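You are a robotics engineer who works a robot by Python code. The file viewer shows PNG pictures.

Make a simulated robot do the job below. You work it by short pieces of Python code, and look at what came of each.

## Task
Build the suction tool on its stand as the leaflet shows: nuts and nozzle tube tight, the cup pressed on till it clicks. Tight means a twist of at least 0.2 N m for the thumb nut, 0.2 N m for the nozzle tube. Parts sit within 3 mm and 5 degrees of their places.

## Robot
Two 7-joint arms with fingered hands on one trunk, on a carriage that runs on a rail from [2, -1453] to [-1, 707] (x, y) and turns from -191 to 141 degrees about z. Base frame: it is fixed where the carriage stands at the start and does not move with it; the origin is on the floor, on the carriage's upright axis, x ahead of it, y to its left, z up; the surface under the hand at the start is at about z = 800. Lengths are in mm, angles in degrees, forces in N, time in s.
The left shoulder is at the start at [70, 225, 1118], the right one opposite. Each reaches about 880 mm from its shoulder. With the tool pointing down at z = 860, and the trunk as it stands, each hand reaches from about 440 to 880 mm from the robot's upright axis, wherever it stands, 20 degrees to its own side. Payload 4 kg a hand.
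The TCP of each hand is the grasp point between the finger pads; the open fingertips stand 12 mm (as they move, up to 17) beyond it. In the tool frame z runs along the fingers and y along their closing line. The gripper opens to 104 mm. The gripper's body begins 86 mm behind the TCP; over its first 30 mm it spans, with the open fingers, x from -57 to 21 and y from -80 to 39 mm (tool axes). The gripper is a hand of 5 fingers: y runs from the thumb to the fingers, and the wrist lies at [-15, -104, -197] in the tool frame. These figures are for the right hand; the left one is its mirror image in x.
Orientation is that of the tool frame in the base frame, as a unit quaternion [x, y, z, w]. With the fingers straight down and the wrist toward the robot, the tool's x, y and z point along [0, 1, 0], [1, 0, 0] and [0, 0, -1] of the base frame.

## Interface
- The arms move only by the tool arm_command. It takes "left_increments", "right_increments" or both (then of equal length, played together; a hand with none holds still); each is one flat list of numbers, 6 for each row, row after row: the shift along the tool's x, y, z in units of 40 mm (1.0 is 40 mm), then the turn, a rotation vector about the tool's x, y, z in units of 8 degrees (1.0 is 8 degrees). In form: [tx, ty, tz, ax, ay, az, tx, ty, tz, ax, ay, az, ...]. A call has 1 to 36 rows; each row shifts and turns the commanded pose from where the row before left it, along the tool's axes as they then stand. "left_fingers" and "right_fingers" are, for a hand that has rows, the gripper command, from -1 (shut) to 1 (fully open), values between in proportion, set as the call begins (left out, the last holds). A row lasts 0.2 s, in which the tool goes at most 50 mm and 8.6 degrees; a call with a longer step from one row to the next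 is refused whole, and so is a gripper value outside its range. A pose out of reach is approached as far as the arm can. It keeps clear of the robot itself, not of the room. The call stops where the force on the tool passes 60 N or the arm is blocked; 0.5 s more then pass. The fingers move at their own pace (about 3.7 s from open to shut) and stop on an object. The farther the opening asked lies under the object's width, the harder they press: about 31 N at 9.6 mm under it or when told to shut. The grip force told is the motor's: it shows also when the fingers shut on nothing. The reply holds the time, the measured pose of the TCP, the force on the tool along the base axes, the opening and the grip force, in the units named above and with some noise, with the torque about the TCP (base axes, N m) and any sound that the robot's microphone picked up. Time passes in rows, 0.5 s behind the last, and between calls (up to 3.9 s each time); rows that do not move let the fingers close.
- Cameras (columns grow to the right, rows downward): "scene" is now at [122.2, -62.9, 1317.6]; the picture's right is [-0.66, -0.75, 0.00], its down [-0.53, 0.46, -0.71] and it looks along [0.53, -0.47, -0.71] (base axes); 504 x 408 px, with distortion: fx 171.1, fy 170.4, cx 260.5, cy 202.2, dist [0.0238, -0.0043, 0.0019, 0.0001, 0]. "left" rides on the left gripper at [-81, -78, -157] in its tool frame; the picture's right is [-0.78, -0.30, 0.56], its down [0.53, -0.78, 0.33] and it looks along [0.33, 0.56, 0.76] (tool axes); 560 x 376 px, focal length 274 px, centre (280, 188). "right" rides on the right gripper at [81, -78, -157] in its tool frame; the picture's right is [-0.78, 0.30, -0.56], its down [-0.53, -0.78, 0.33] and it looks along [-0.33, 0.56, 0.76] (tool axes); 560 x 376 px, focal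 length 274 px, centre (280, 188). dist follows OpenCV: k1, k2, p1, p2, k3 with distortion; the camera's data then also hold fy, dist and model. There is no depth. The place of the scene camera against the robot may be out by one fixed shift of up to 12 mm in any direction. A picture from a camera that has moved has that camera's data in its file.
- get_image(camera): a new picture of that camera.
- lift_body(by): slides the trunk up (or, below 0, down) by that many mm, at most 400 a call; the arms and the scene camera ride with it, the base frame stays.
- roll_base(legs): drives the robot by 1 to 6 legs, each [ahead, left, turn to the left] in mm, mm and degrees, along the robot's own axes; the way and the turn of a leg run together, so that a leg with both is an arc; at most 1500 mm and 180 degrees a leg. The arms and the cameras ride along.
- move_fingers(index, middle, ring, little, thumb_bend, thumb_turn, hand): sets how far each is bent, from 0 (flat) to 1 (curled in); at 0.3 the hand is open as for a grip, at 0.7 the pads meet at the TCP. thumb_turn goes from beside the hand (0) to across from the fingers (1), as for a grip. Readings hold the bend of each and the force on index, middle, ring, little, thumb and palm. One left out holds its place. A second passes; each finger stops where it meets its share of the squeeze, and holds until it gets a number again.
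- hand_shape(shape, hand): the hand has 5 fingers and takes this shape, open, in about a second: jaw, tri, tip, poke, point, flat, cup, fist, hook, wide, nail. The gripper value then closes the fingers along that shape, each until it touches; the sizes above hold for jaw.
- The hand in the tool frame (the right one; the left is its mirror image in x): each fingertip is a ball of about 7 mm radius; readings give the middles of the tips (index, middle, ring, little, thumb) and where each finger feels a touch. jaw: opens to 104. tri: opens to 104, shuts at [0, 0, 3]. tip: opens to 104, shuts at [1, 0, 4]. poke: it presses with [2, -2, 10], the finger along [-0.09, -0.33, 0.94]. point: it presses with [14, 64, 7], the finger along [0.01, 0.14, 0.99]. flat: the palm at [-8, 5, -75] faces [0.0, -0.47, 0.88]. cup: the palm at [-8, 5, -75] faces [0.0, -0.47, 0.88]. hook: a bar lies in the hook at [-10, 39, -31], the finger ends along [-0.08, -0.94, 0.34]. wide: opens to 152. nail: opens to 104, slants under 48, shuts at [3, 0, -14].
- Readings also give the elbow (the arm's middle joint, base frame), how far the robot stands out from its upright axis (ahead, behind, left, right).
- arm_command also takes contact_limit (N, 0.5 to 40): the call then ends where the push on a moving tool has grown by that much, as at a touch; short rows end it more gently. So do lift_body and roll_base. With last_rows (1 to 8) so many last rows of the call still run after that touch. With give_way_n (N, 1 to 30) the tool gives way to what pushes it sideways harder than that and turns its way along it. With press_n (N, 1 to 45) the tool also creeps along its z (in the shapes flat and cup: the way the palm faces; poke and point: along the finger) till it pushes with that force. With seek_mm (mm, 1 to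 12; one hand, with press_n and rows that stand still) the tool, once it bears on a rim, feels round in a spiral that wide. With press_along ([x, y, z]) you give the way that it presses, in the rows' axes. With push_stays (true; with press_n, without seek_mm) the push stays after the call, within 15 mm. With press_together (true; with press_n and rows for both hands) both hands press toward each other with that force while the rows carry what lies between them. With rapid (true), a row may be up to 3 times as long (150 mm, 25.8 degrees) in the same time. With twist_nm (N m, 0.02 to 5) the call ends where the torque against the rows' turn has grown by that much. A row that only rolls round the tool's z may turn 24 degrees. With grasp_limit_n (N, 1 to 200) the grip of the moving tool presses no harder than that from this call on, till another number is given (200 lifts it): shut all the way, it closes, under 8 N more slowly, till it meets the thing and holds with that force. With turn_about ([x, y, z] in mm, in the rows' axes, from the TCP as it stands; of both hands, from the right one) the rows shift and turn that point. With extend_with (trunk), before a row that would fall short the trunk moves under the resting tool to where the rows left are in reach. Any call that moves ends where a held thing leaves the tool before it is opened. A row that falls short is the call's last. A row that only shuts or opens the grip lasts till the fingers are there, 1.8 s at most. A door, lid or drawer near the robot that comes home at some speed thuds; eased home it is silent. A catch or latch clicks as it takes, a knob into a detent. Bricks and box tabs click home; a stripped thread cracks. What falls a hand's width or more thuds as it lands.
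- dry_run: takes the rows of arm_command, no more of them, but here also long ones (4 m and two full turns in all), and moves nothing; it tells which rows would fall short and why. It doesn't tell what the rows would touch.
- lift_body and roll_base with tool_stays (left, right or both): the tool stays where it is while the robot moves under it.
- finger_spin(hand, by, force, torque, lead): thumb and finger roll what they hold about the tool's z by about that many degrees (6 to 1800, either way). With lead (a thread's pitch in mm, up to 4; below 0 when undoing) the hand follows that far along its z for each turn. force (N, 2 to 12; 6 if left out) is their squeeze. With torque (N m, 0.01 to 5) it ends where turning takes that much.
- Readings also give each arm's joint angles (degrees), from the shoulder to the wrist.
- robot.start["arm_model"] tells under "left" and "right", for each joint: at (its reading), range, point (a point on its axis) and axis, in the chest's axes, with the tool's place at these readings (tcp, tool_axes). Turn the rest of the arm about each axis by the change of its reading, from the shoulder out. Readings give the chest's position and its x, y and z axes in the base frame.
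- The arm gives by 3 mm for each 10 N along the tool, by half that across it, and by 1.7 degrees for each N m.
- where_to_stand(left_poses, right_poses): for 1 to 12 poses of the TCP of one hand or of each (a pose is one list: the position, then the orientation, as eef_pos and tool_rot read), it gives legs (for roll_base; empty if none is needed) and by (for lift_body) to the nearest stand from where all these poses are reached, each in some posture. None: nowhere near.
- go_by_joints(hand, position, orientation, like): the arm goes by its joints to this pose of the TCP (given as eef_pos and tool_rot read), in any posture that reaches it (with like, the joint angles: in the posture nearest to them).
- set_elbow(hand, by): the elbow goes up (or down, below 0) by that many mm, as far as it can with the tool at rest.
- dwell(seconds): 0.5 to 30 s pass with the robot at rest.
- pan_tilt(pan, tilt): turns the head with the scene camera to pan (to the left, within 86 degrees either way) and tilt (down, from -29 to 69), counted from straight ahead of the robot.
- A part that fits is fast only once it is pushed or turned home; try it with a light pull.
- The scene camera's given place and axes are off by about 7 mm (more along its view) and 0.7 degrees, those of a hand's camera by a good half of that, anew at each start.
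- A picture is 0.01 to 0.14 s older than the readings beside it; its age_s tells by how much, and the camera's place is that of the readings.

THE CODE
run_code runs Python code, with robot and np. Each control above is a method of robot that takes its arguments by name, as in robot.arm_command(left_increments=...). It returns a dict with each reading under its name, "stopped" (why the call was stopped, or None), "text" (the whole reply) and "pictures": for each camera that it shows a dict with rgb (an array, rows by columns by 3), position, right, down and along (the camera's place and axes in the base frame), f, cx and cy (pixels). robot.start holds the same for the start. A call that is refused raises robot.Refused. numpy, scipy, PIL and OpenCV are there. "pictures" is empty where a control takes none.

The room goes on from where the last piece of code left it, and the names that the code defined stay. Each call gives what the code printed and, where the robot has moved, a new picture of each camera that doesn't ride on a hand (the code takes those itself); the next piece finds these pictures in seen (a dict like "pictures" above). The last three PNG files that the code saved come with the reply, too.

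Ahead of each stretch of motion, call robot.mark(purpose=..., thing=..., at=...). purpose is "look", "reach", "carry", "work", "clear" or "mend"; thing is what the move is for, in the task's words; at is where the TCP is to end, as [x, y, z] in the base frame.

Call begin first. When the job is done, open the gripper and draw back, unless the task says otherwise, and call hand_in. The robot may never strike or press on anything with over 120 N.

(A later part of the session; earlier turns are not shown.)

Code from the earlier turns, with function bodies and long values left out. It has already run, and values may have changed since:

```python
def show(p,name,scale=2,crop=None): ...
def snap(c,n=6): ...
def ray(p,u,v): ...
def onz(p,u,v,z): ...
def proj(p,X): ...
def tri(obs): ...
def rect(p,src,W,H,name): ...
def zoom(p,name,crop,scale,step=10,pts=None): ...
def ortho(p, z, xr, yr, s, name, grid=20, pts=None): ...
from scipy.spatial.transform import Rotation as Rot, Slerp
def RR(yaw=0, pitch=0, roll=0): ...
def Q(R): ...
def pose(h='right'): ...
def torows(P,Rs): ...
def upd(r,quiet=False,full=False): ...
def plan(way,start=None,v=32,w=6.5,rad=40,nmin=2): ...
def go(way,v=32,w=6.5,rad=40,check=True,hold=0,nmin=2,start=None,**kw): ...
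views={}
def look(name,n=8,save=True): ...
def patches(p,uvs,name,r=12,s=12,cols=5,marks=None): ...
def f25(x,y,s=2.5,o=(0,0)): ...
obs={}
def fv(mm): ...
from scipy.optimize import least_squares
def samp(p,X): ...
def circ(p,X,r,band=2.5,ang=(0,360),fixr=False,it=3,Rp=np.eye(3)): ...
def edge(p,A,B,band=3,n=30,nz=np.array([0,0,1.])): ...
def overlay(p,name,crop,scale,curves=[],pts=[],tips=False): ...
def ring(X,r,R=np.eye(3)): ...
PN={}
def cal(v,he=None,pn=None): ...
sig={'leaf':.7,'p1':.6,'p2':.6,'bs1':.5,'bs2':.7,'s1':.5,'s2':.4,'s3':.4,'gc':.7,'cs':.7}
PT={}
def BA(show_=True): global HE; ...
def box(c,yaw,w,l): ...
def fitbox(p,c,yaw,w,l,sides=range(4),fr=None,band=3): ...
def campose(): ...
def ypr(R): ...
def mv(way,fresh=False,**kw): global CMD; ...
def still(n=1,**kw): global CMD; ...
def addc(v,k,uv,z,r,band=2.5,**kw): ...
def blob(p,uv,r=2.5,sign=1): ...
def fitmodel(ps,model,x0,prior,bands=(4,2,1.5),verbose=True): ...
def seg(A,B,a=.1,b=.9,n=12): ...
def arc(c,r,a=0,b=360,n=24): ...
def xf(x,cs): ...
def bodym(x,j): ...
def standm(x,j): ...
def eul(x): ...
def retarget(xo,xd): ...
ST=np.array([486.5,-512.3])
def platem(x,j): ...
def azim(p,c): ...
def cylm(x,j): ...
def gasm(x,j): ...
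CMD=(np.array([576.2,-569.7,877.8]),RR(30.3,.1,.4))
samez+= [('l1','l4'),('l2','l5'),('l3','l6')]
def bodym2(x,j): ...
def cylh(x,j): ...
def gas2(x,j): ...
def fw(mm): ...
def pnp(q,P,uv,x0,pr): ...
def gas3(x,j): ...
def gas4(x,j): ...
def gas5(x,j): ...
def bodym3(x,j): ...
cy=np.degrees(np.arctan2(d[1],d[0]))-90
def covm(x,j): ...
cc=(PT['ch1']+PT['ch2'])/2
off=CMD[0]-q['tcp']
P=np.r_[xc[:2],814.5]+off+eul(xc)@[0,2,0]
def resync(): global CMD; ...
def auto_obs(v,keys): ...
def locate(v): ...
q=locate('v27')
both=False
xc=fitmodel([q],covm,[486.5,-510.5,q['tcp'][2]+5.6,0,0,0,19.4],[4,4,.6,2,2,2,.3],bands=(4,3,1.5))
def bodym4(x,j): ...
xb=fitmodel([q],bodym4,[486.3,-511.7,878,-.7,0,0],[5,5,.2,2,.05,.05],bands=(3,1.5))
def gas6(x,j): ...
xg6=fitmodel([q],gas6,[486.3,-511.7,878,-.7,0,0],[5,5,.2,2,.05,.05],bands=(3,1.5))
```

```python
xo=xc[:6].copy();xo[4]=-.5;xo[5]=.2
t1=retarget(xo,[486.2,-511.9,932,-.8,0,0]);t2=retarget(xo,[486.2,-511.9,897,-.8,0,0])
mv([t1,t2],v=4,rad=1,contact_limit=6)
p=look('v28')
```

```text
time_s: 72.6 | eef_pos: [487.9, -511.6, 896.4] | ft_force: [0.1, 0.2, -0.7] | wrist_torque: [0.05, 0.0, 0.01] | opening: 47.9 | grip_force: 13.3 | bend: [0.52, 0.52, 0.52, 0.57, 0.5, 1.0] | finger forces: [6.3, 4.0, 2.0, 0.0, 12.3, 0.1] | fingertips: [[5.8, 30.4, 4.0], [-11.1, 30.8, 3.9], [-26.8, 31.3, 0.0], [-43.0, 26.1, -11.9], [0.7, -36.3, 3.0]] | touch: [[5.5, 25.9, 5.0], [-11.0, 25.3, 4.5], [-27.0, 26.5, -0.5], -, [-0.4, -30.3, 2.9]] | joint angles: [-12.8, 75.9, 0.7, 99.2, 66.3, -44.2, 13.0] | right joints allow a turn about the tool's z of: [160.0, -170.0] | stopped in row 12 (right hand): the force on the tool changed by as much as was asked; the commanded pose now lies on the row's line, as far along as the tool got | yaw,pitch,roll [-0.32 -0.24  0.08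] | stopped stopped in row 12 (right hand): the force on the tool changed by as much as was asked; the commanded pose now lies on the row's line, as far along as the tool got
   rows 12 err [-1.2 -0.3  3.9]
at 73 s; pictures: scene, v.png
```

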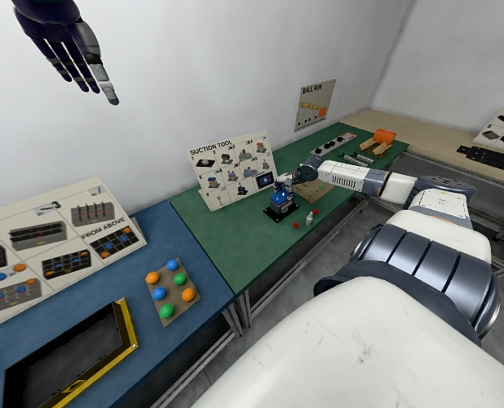

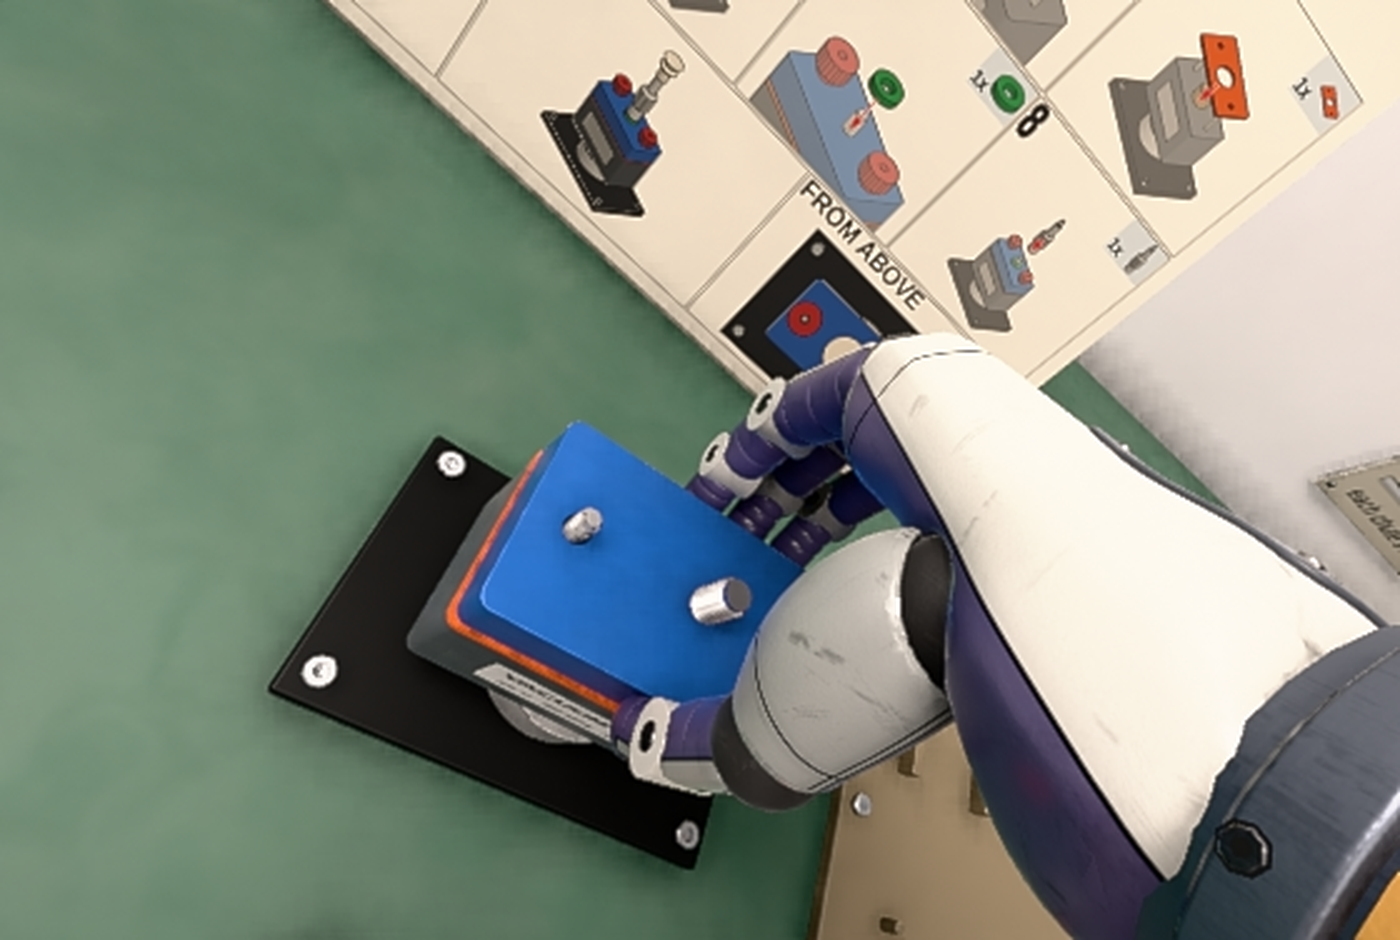

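```python
robot.mark(purpose='work',thing='blue cover',at=[488,-512,895])
still(3,press_n=8)
robot.mark(purpose='clear',thing='blue cover',at=[488,-512,896])
still(1,right_fingers=fw(74))
p=look('v29',save=False)
overlay(cal('v1'),'a.png',(250,275,365,350),10)
show(views['v24'],'b.png',2.5)
S3=snap('scene');overlay(S3,'c.png',(270,185,340,240),16,[ring(PT['n1'],13),ring(PT['n2'],13)],[PT['s3'],PT['s4']])
```

```text
time_s: 73.3 | eef_pos: [488.2, -511.5, 895.9] | ft_force: [-2.4, -1.2, 4.2] | mean force: [-0.81, -0.29, 2.79] | wrist_torque: [0.0, 0.01, -0.02] | opening: 47.9 | grip_force: 12.7 | bend: [0.52, 0.52, 0.52, 0.57, 0.5, 1.0] | finger forces: [6.2, 3.8, 1.7, 0.0, 12.9, 0.0] | fingertips: [[5.8, 30.4, 4.0], [-11.1, 30.8, 3.9], [-26.8, 31.3, 0.0], [-43.0, 26.1, -11.9], [0.7, -36.3, 3.0]] | touch: [[5.8, 25.1, 4.9], [-10.6, 25.4, 3.9], [-26.7, 25.6, 0.5], -, [0.7, -31.0, 2.9]] | joint angles: [-12.4, 75.7, 0.4, 99.1, 66.1, -44.1, 12.9] | right joints allow a turn about the tool's z of: [100.0, -170.0] | yaw,pitch,roll [-0.32 -0.16 -0.  ] | stopped None
time_s: 75.4 | eef_pos: [488.4, -511.9, 896.5] | ft_force: [-0.1, 0.1, 0.1] | mean force: [-0.23, 0.11, -0.29] | wrist_torque: [0.0, -0.01, -0.01] | opening: 75.7 | grip_force: 0.0 | bend: [0.41, 0.41, 0.42, 0.43, 0.41, 0.99] | finger forces: [0.0, 0.0, 0.1, 0.1, 0.1, 0.1] | fingertips: [[6.7, 43.7, 4.0], [-11.3, 43.1, 3.6], [-26.8, 46.0, 0.0], [-41.7, 42.6, -13.2], [0.1, -44.4, 2.8]] | joint angles: [-12.5, 75.8, 0.6, 99.1, 66.4, -44.2, 12.9] | right joints allow a turn about the tool's z of: [160.0, -170.0] | yaw,pitch,roll [-0.32 -0.24  0.08] | stopped None
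at 75 s; pictures: scene, a.png, b.png, c.png
```

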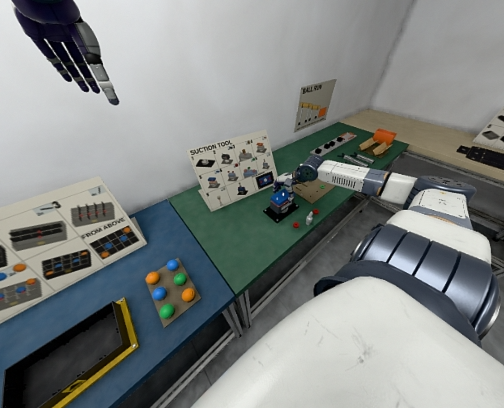

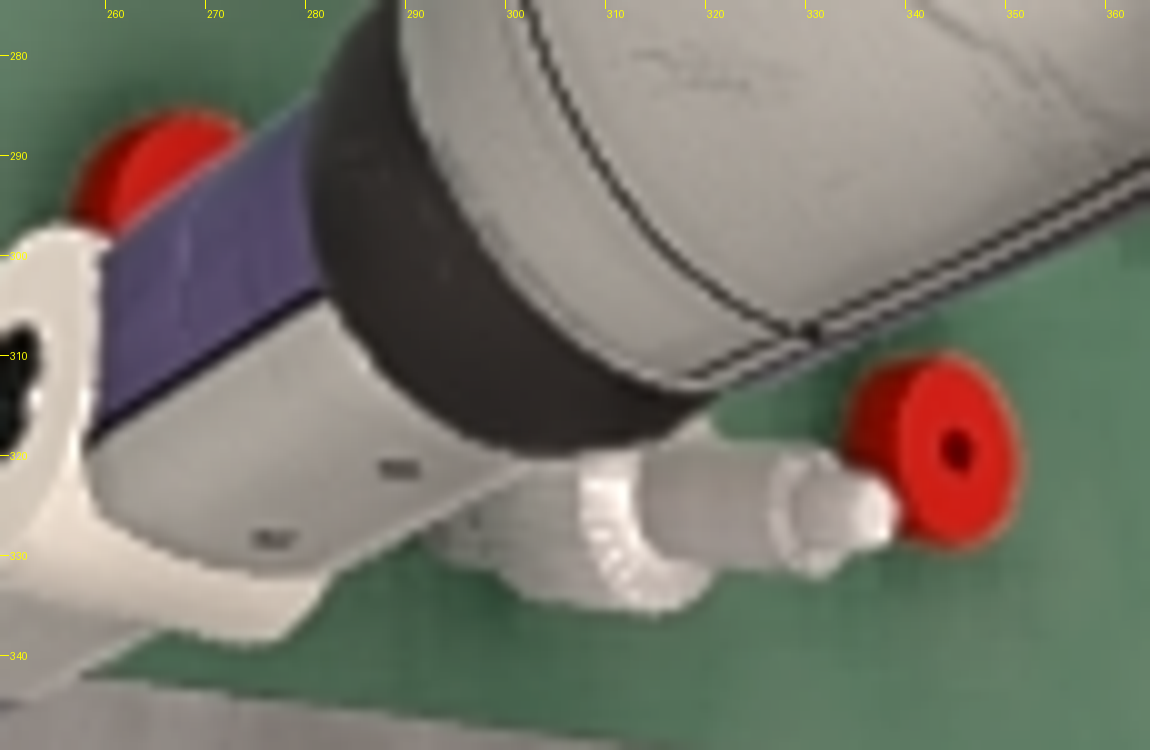

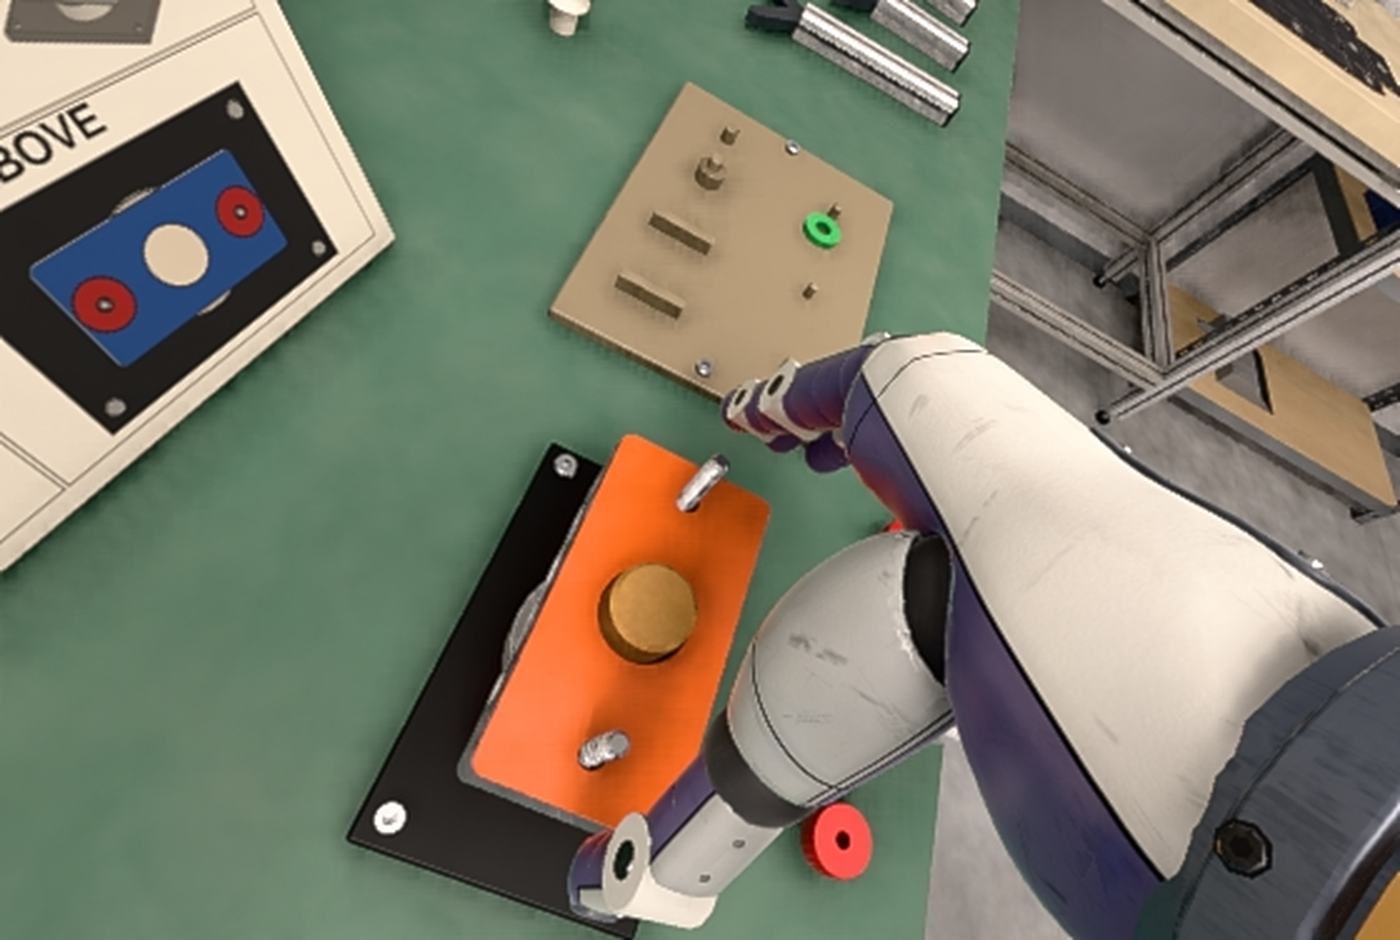

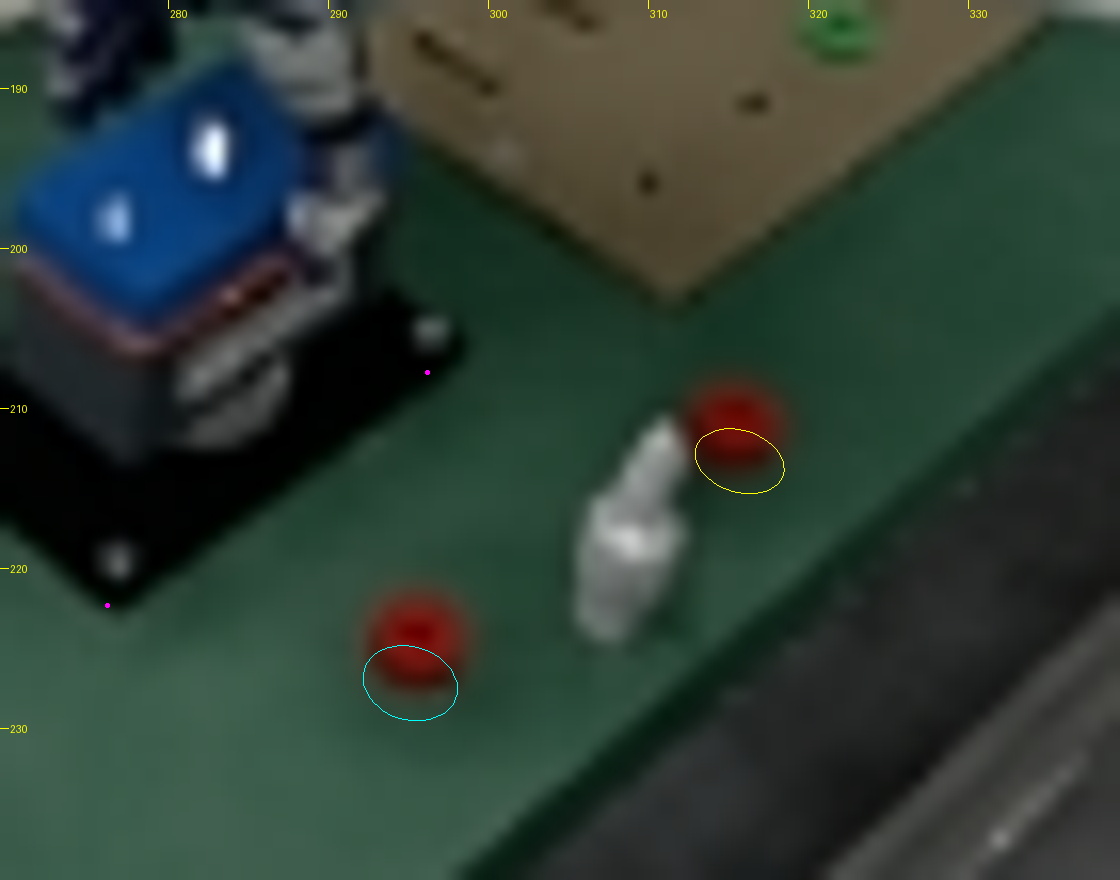

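```python
print(onz(S3,307.3,226.1,800),tri([(S3,311,214.6),(cal('v1'),336.5,325.5)]))
auto_obs('v24',['l2','l3','l4','l5','l6']);obs['v24'].update(s1=f25(391,818),s2=f25(566,464),n1=f25(843,840),ring=f25(824,228.5),bd1=f25(704,368),bd2=f25(794,147.5))
obs['v21'].update(bd1=f25(671,364),bd2=f25(764.5,155));obs['v21'].pop('n1');obs['v4']['bd1']=f25(879,796);obs['v6']['bd1']=f25(935,815);sig.update(n1=.3,bd1=.5,bd2=.5);samez.append(('n1','n2'))
BA(False);print([(k,PT[k].round(1)) for k in ['ring','n1','n2','bd1','bd2']])
resync()
robot.mark(purpose='reach',thing='first thumb nut',at=[368,-484,814])
mv([([488,-511,950],RR(0)),([385,-478,945],RR(15)),([368,-482,880],RR(20))],v=28,rad=25)
upd(robot.hand_shape(shape='tip',hand='right'))
p=look('v30')
```

```text
[ 344.06616992 -543.2756946   800.        ] (array([ 345.5, -547. ,  877.1]), [0.0, 0.0])
HE [-1.33  1.41  0.71 -0.14  0.22  0.19] [0.38 0.4  0.91 0.06 0.06 0.06] cost 69.5
[('ring', array([ 450. , -806.2,  814.2])), ('n1', array([ 369.6, -484.8,  817. ])), ('n2', array([ 360.5, -623. ,  817. ])), ('bd1', array([ 486. , -667.1,  811.5])), ('bd2', array([ 484.2, -877.9,  805.3]))]
time_s: 77.7 | eef_pos: [368.3, -480.8, 873.8] | ft_force: [-0.9, 1.0, 0.4] | wrist_torque: [0.03, 0.02, 0.01] | opening: 75.4 | grip_force: 0.0 | bend: [0.41, 0.41, 0.41, 0.44, 0.41, 0.99] | finger forces: [0.0, 0.1, 0.0, 0.1, 0.0, 0.0] | fingertips: [[6.7, 43.7, 4.0], [-11.3, 43.1, 3.6], [-26.8, 46.0, 0.0], [-42.2, 42.2, -11.7], [0.1, -44.4, 2.8]] | joint angles: [-42.4, 54.3, 35.9, 111.8, 77.0, -54.4, -25.7] | right joints allow a turn about the tool's z of: [110.0, -170.0] | yaw,pitch,roll [19.79  0.25  0.04] | stopped None
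   rows 10 err [ 0.3  1.2 -6.2]
time_s: 78.6 | eef_pos: [368.5, -480.6, 874.3] | ft_force: [-0.3, 0.1, -0.1] | wrist_torque: [-0.02, 0.01, -0.03] | opening: 100.7 | grip_force: 0.0 | bend: [0.31, 0.92, 0.92, 0.92, 0.26, 0.98] | finger forces: [0.0, 0.1, 0.0, 0.0, 0.0, 0.1] | fingertips: [[-0.1, 56.8, 2.0], [-9.0, -3.5, -46.3], [-24.7, -7.5, -49.6], [-37.1, -8.6, -56.0], [0.0, -59.7, 1.8]] | joint angles: [-42.4, 54.4, 35.9, 111.8, 77.0, -54.5, -25.6] | yaw,pitch,roll [19.7   0.16 -0.03] | stopped None
at 79 s; pictures: scene, v.png
```

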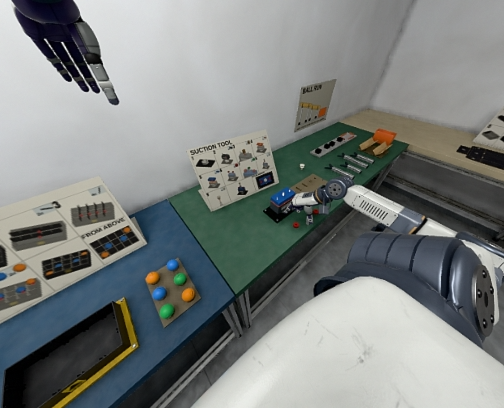

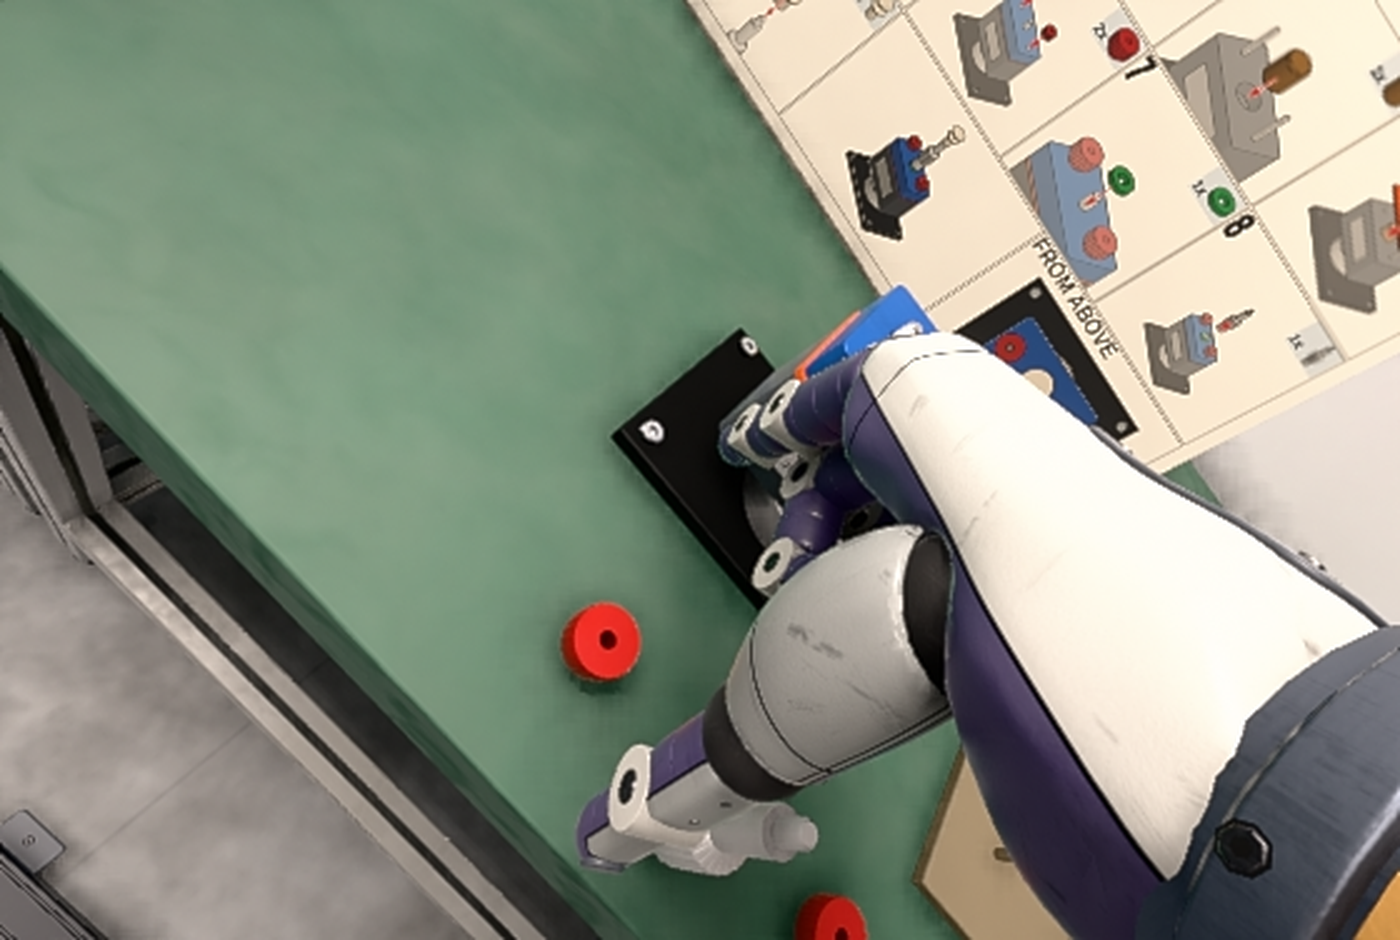

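```python
auto_obs('v30',['l1','l3','l4']);obs['v30'].update(s1=f25(750.5,345),s3=f25(653,430.5),n1=f25(608,639),tt=f25(806,832));obs['v1']['tt']=(336.5,325.5);sig['tt']=.6
BA(False);print(PN['v30'].round(2),[(k,PT[k].round(1)) for k in ['n1','n2','tt']])
q=cal('v30');ps=[q]
xn=fitmodel(ps,cylm,[*PT['n1'],801,13.5],[3,3,.5,.5,1],bands=(2.5,1.5))
overlay(q,'a.png',(215,230,270,285),14,cylm(xn,0))
print(q['tcp'],campose()[0])
```

```text
HE [-1.39  1.38  0.69 -0.15  0.22  0.18] [0.37 0.38 0.9  0.06 0.05 0.06] cost 72.9
[ 0.51  0.17  0.36  0.03 -0.04  0.01] [('n1', array([ 369.4, -485. ,  816.7])), ('n2', array([ 360.4, -623.2,  816.7])), ('tt', array([ 345. , -543.5,  880.5]))]
fit [ 369.46 -485.38  816.63  801.1    12.73] sd [0.3  0.22 0.53 0.53 0.13] med 0.12 n 32
[ 369.00557066 -480.4307873   874.65902508] [ 367.43258707 -481.78210121  875.64356337]
at 79 s; pictures: a.png
```

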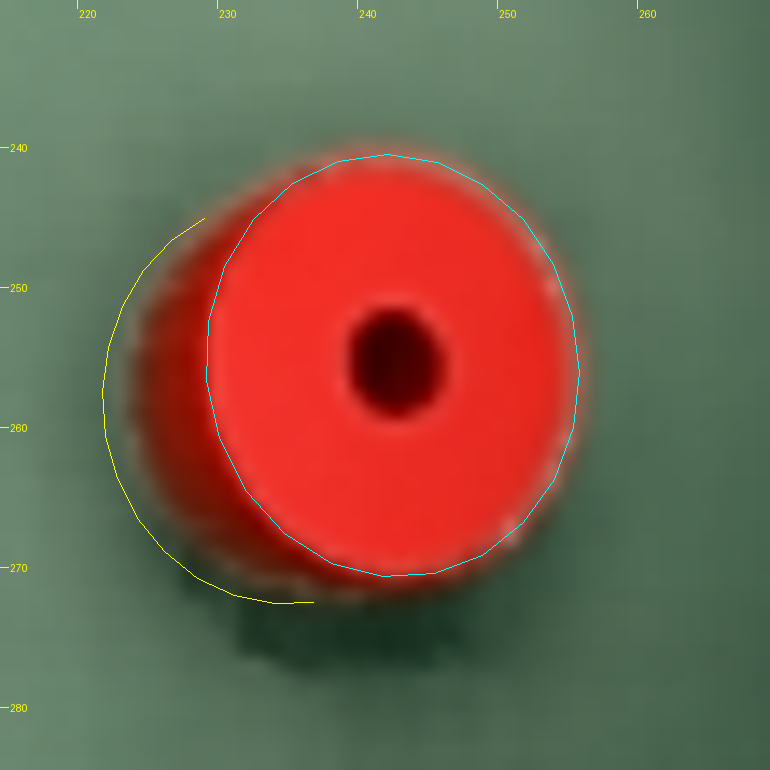

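```python
resync();CMD=(np.array([368.7,-480.7,874.6]),CMD[1])
mv([([369.5,-485.2,814.5],RR(20))],v=8,right_fingers=fv(38))
p=look('v31',save=False);q=cal('v31');ps=[q]
xn=fitmodel(ps,lambda x,j:[arc(x[:3],12.7,-100,100),arc(x[:3],3.2)],[*PT['n1']],[3,3,.05],bands=(3,1.5));print(q['R'].T@(xn-q['tcp']))
overlay(q,'a.png',(220,170,340,300),8,[ring(xn,12.7)],tips=True)
```

```text
time_s: 81.0 | eef_pos: [369.0, -486.6, 815.8] | ft_force: [0.4, 0.5, 0.3] | wrist_torque: [0.0, 0.01, 0.01] | opening: 36.3 | grip_force: 0.0 | bend: [0.55, 0.93, 0.95, 0.96, 0.57, 1.0] | finger forces: [0.0, 0.0, 0.0, 0.1, 0.1, 0.1] | fingertips: [[-0.3, 26.2, 4.7], [-9.1, -4.5, -47.0], [-26.0, -6.8, -54.7], [-35.8, -7.8, -61.0], [0.3, -27.5, 3.8]] | joint angles: [-37.7, 53.0, 25.8, 104.6, 75.8, -48.4, -31.2] | right joints allow a turn about the tool's z of: [280.0, -170.0] | yaw,pitch,roll [19.95 -0.19 -0.13] | stopped None
   rows 10 err [-0.5 -1.4  1.3]
fit [ 368.35 -486.19  816.74] sd [0.1  0.09 0.05] med 0.155 n 51
[ 0.60578226 -0.47582245 -0.94084229]
at 81 s; pictures: scene, a.png
```

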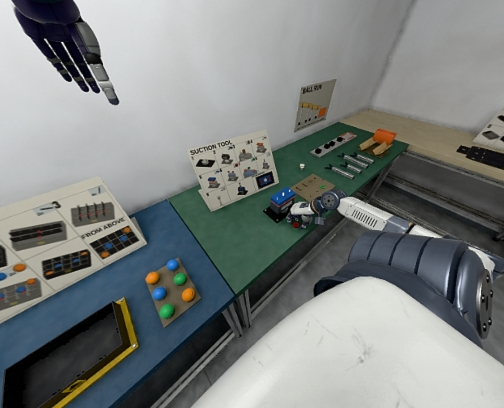

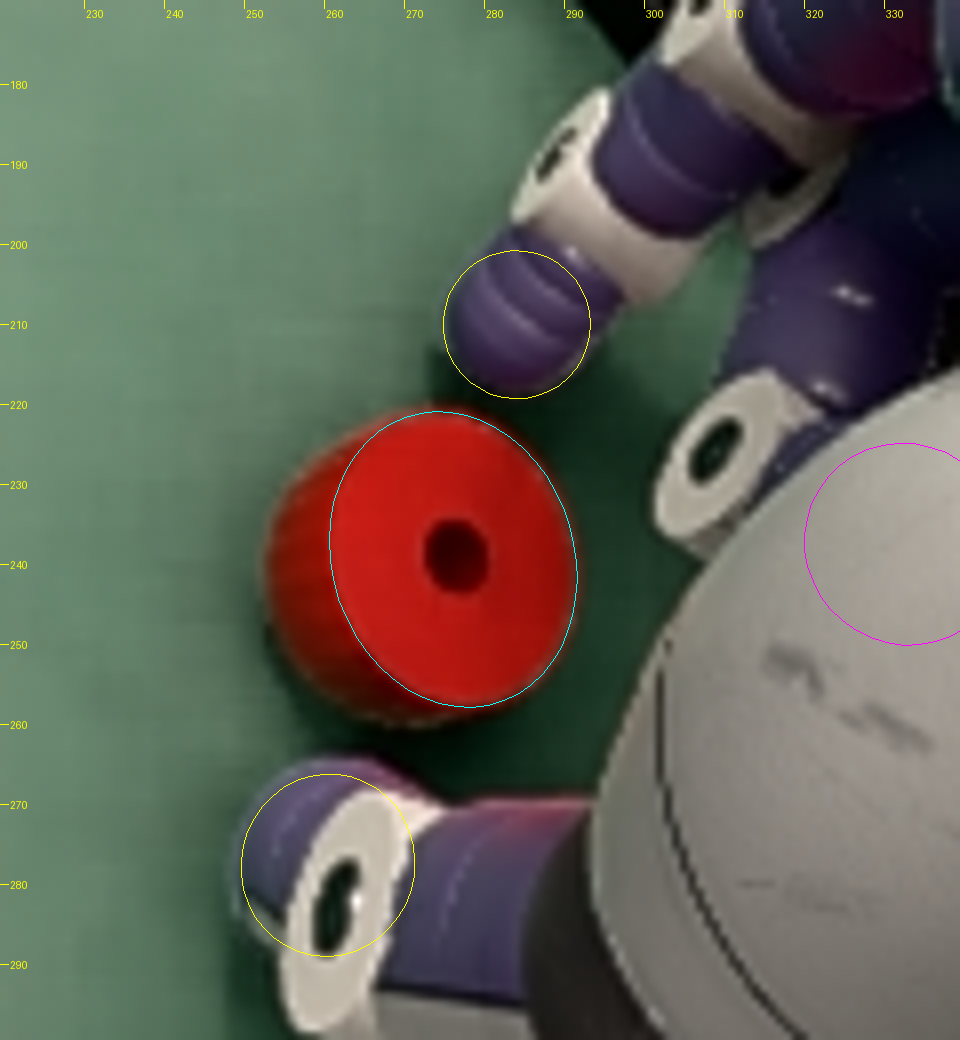

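```python
still(1,right_fingers=fv(14),grasp_limit_n=8)
p=look('v32',save=False)
robot.mark(purpose='carry',thing='first thumb nut',at=[487,-471,923])
mv([([375,-482,900],RR(19)),([440,-473,950],RR(13)),([486.8,-470.7,948],RR(10)),([486.8,-470.7,931],RR(10))],v=28,rad=30)
p=look('v33')
```

```text
time_s: 82.3 | eef_pos: [368.9, -486.6, 815.9] | ft_force: [-0.2, -1.0, -0.1] | mean force: [0.12, -0.17, -0.09] | wrist_torque: [0.02, 0.01, -0.01] | opening: 20.2 | grip_force: 8.2 | bend: [0.62, 0.97, 0.99, 1.0, 0.62, 1.0] | finger forces: [7.0, 0.0, 0.0, 0.0, 7.1, 0.1] | fingertips: [[0.1, 16.9, 4.6], [-9.3, -3.8, -53.1], [-24.9, -7.2, -61.1], [-36.0, -6.8, -67.4], [0.4, -18.0, 2.7]] | touch: [[0.4, 12.1, 4.5], -, -, -, [-0.6, -13.1, 2.9]] | joint angles: [-37.7, 53.0, 25.8, 104.7, 75.8, -48.4, -31.1] | right joints allow a turn about the tool's z of: [280.0, -170.0] | yaw,pitch,roll [19.95 -0.19 -0.13] | stopped None
time_s: 85.0 | eef_pos: [486.0, -471.2, 929.8] | ft_force: [0.3, -0.3, 0.3] | wrist_torque: [0.0, 0.01, 0.0] | opening: 20.2 | grip_force: 8.4 | bend: [0.62, 1.0, 1.0, 1.0, 0.62, 1.0] | finger forces: [7.2, 0.0, 0.0, 0.0, 7.1, 0.0] | fingertips: [[0.1, 16.9, 4.6], [-8.3, -1.7, -59.6], [-24.8, -5.8, -65.6], [-36.9, -5.3, -70.2], [0.4, -18.0, 2.7]] | touch: [[0.1, 12.3, 4.5], -, -, -, [0.0, -13.3, 2.9]] | joint angles: [-13.5, 80.0, 2.5, 104.1, 75.1, -45.1, 4.6] | right joints allow a turn about the tool's z of: [160.0, -170.0] | yaw,pitch,roll [10.14 -0.31  0.19] | stopped None
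   rows 11 err [-0.8 -0.5 -1.2]
at 85 s; pictures: scene, v.png
```

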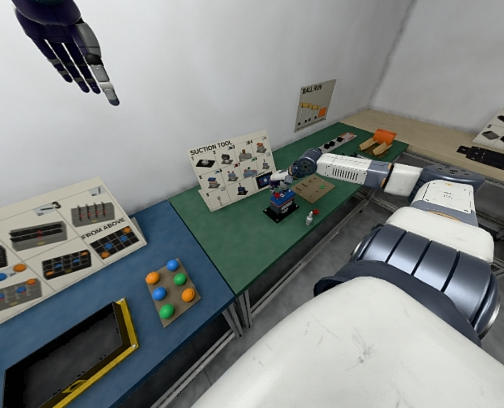

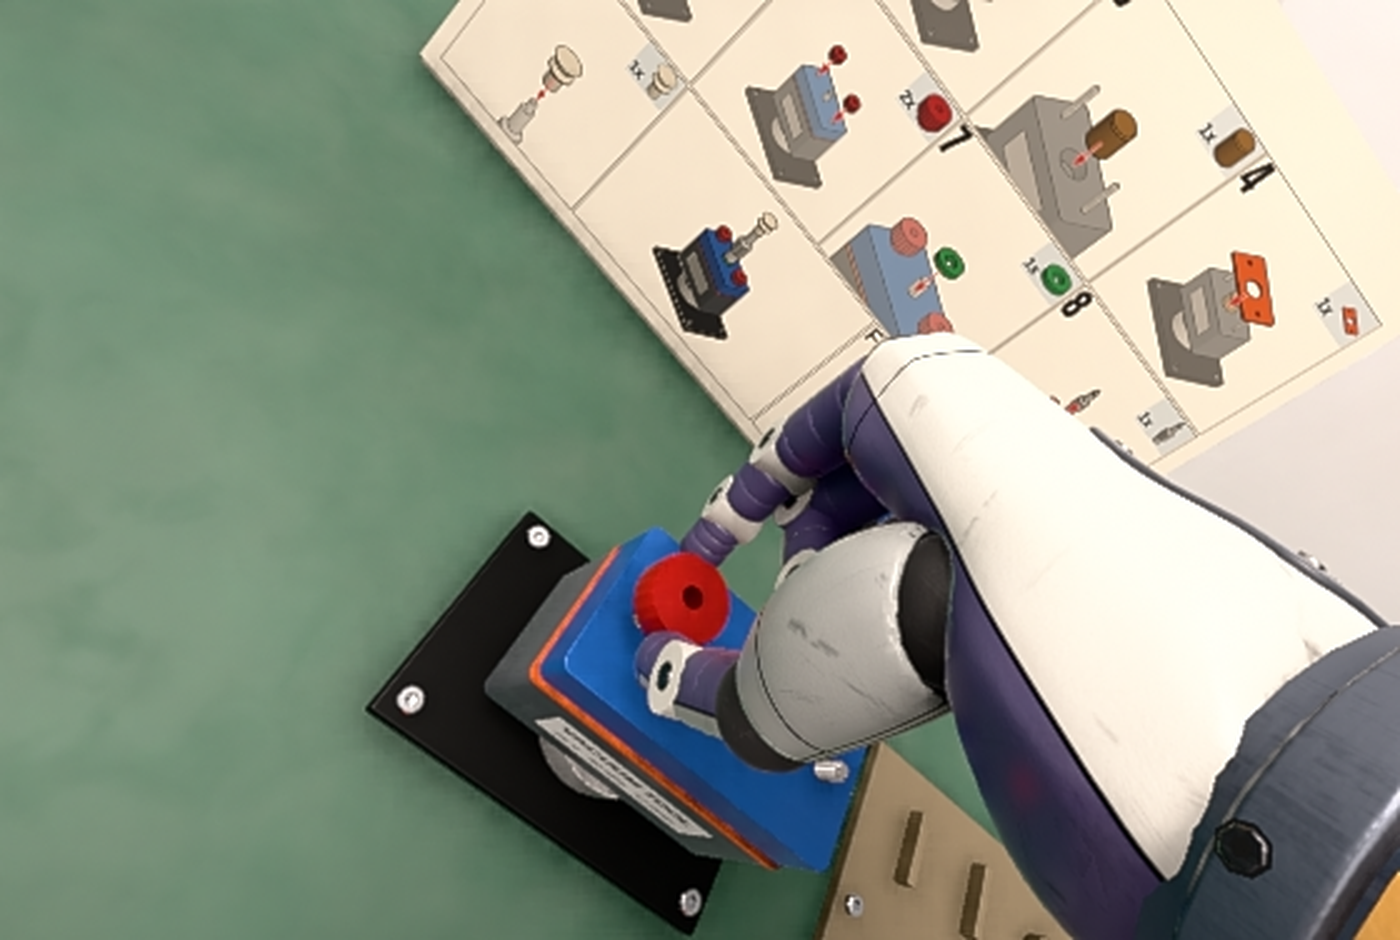

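```python
obs['v33']=dict(s1=f25(540,536),s3=f25(412,698.5),s4=f25(691,902),t2=f25(840,771),bd1=f25(855,905),leaf=f25(420,55))
obs['v24'].update(t1=f25(617.5,744),t2=f25(720,462));obs['v9'].update(t1=f25(93,315),t2=f25(369,772))
auto_obs('v28',['l1','l2','l3']);obs['v28'].update(s1=f25(452.5,463),s3=f25(320.5,670),s4=f25(688,834),t1=f25(593.5,519),t0=f25(738,594))
auto_obs('v12',['l1','l2','l3']);obs['v12'].update(s3=f25(311.5,663),s4=f25(664,824),t1=f25(567.5,519.5))
sig.update(t1=.5,t2=.5);samez.append(('t1','t2'))
BA(False);print(PN['v33'].round(2),[(k,PT[k].round(1)) for k in ['t1','t2']])
for v in obs:
    for k in ['t1','t2']:
        if k in obs[v]: print(v,k,onz(cal(v),*obs[v][k],PT[k][2]).round(1))
q=cal('v33');ps=[q]
def nutm(x,j): return [arc(x[:3],12.7,-110,30),arc(x[:3],3.0)]
xn=fitmodel(ps,nutm,onz(q,*f25(693,597),q['tcp'][2]+.8),[3,3,.05],bands=(2,1.5));print(q['R'].T@(xn-q['tcp']))
overlay(q,'a.png',(220,190,350,320),8,[ring(xn,12.7),ring(xn-[0,0,11],12.7),ring(PT['t1'],3),ring(PT['t1']-[0,0,9],3),ring(PT['t2'],3)])
```

```text
HE [-1.33  1.39  0.67 -0.15  0.22  0.18] [0.32 0.35 0.89 0.06 0.05 0.06] cost 84.7
[-0.58  0.57 -0.06  0.04  0.08  0.03] [('t1', array([ 486.7, -470.9,  911.9])), ('t2', array([ 485.6, -552.9,  911.8]))]
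v9 t1 [ 486.7 -470.8  911.9]
v9 t2 [ 485.7 -552.9  911.8]
v24 t1 [ 486.7 -470.9  911.9]
v24 t2 [ 485.7 -552.8  911.8]
v33 t2 [ 484.9 -552.2  911.8]
v28 t1 [ 486.5 -471.1  911.9]
v12 t1 [ 487.  -470.9  911.9]
fit [ 486.97 -470.57  930.54] sd [0.14 0.12 0.05] med 0.255 n 51
[-0.21203762  1.52421461 -0.80816981]
at 85 s; pictures: a.png
```

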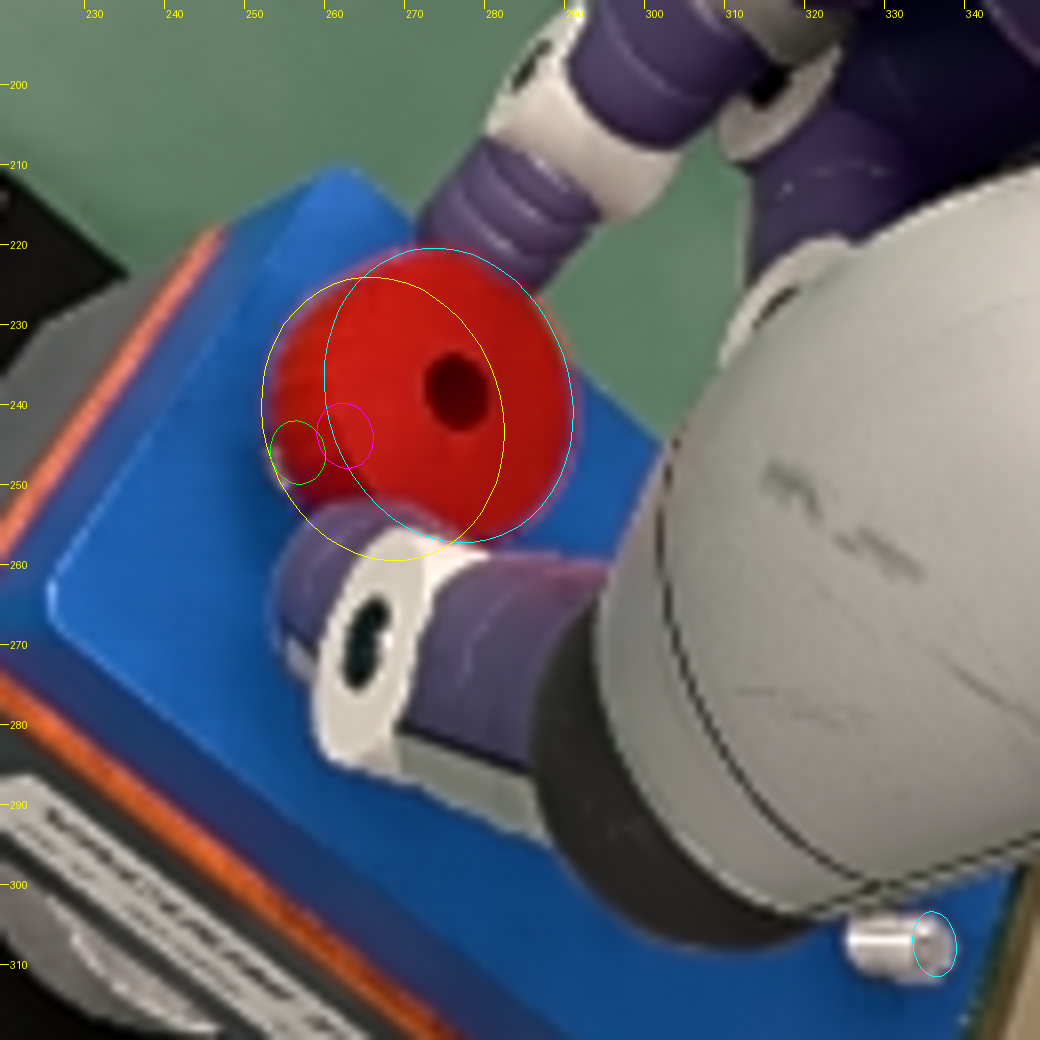

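```python
Xn=onz(q,276.5,238.4,q['tcp'][2]+.8);print(Xn)
def covp(x,j):
    T=box([0,0,0],0,56,110)
    return xf(x,[seg(T[0],T[1],.03,.12,4),seg(T[0],T[1],.42,.5,4),seg(T[1],T[2],.3,.9,8)])
xb=fitmodel([q],bodym4,[486.2,-511.9,879,-.7,0,0],[5,5,.2,2,.05,.05],bands=(3,1.5))
xc=fitmodel([q],covp,[486.2,-511.9,902,-.7,0,0],[5,5,.2,1,.05,.05],bands=(3,1.5))
d=np.array([486.4,-470.6,0])-Xn;d[2]=0;print(d)
c=CMD
mv([(c[0]+d+[0,0,-1],c[1]),(c[0]+d+[0,0,-9],c[1])],v=2,rad=1,contact_limit=2.5)
p=look('v34',save=False);overlay(cal('v34'),'a.png',(220,190,350,320),8)
```

```text
[ 487.22145431 -470.78303092  930.54040644]
fit [ 486.1  -512.32  879.     -0.75    0.      0.  ] sd [0.14 0.15 0.2  0.19 0.05 0.05] med 0.025 n 32
fit [ 486.89 -513.    902.     -0.66   -0.     -0.  ] sd [0.5  0.3  0.2  0.59 0.05 0.05] med 0.13 n 21
[-0.82145431  0.18303092  0.        ]
time_s: 86.7 | eef_pos: [486.3, -470.6, 921.4] | ft_force: [0.5, 0.0, -0.4] | wrist_torque: [0.0, 0.02, -0.01] | opening: 20.2 | grip_force: 7.8 | bend: [0.62, 1.0, 1.0, 1.0, 0.62, 1.0] | finger forces: [7.3, 0.0, 0.1, 0.0, 7.3, 0.0] | fingertips: [[0.1, 16.9, 4.6], [-8.3, -1.7, -59.6], [-25.0, -4.3, -64.7], [-36.9, -5.3, -70.2], [0.4, -18.0, 2.7]] | touch: [[-0.5, 12.5, 4.0], -, -, -, [-1.1, -13.2, 3.4]] | joint angles: [-12.9, 79.2, 1.2, 103.7, 74.3, -44.5, 4.4] | right joints allow a turn about the tool's z of: [160.0, -170.0] | yaw,pitch,roll [10.3  -0.22  0.26] | stopped None
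   rows 7 err [ 0.3 -0.1 -0.6]
at 87 s; pictures: scene, a.png
```

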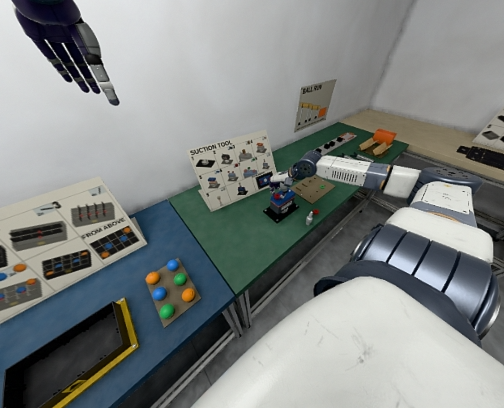

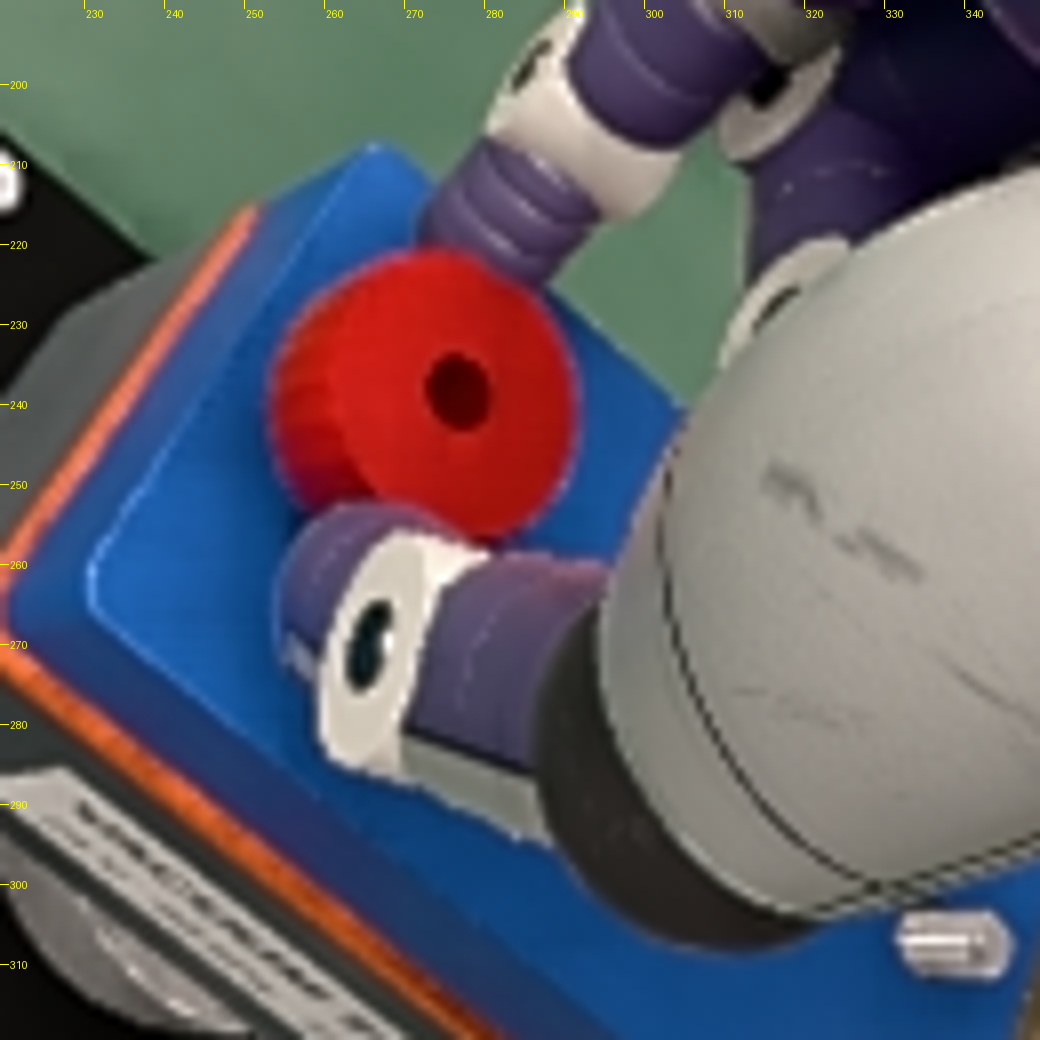

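```python
c=CMD
mv([(c[0]+[0,0,-5],c[1])],v=1.2,contact_limit=2.5)
p=look('v35',save=False);overlay(cal('v35'),'a.png',(220,190,350,320),8)
```

```text
time_s: 88.2 | eef_pos: [485.4, -470.0, 920.8] | ft_force: [0.0, -0.7, 1.0] | wrist_torque: [0.0, -0.04, -0.02] | opening: 20.3 | grip_force: 7.5 | bend: [0.62, 1.0, 1.0, 1.0, 0.62, 1.0] | finger forces: [7.4, 0.1, 0.0, 0.1, 7.4, 0.1] | fingertips: [[0.1, 16.9, 4.6], [-8.3, -1.7, -59.6], [-25.0, -4.3, -64.7], [-37.3, -4.9, -71.5], [-0.8, -17.5, 3.2]] | touch: [[0.0, 11.9, 4.0], -, -, -, [-1.0, -12.1, 2.8]] | joint angles: [-12.5, 78.9, 0.8, 103.6, 74.0, -44.4, 4.4] | right joints allow a turn about the tool's z of: [160.0, -170.0] | stopped in row 5 (right hand): the force on the tool changed by as much as was asked; the commanded pose now lies on the row's line, as far along as the tool got | yaw,pitch,roll [10.3  -0.15  0.18] | stopped stopped in row 5 (right hand): the force on the tool changed by as much as was asked; the commanded pose now lies on the row's line, as far along as the tool got
   rows 6 err [-0.6  0.5  3.8]
at 88 s; pictures: scene, a.png
```

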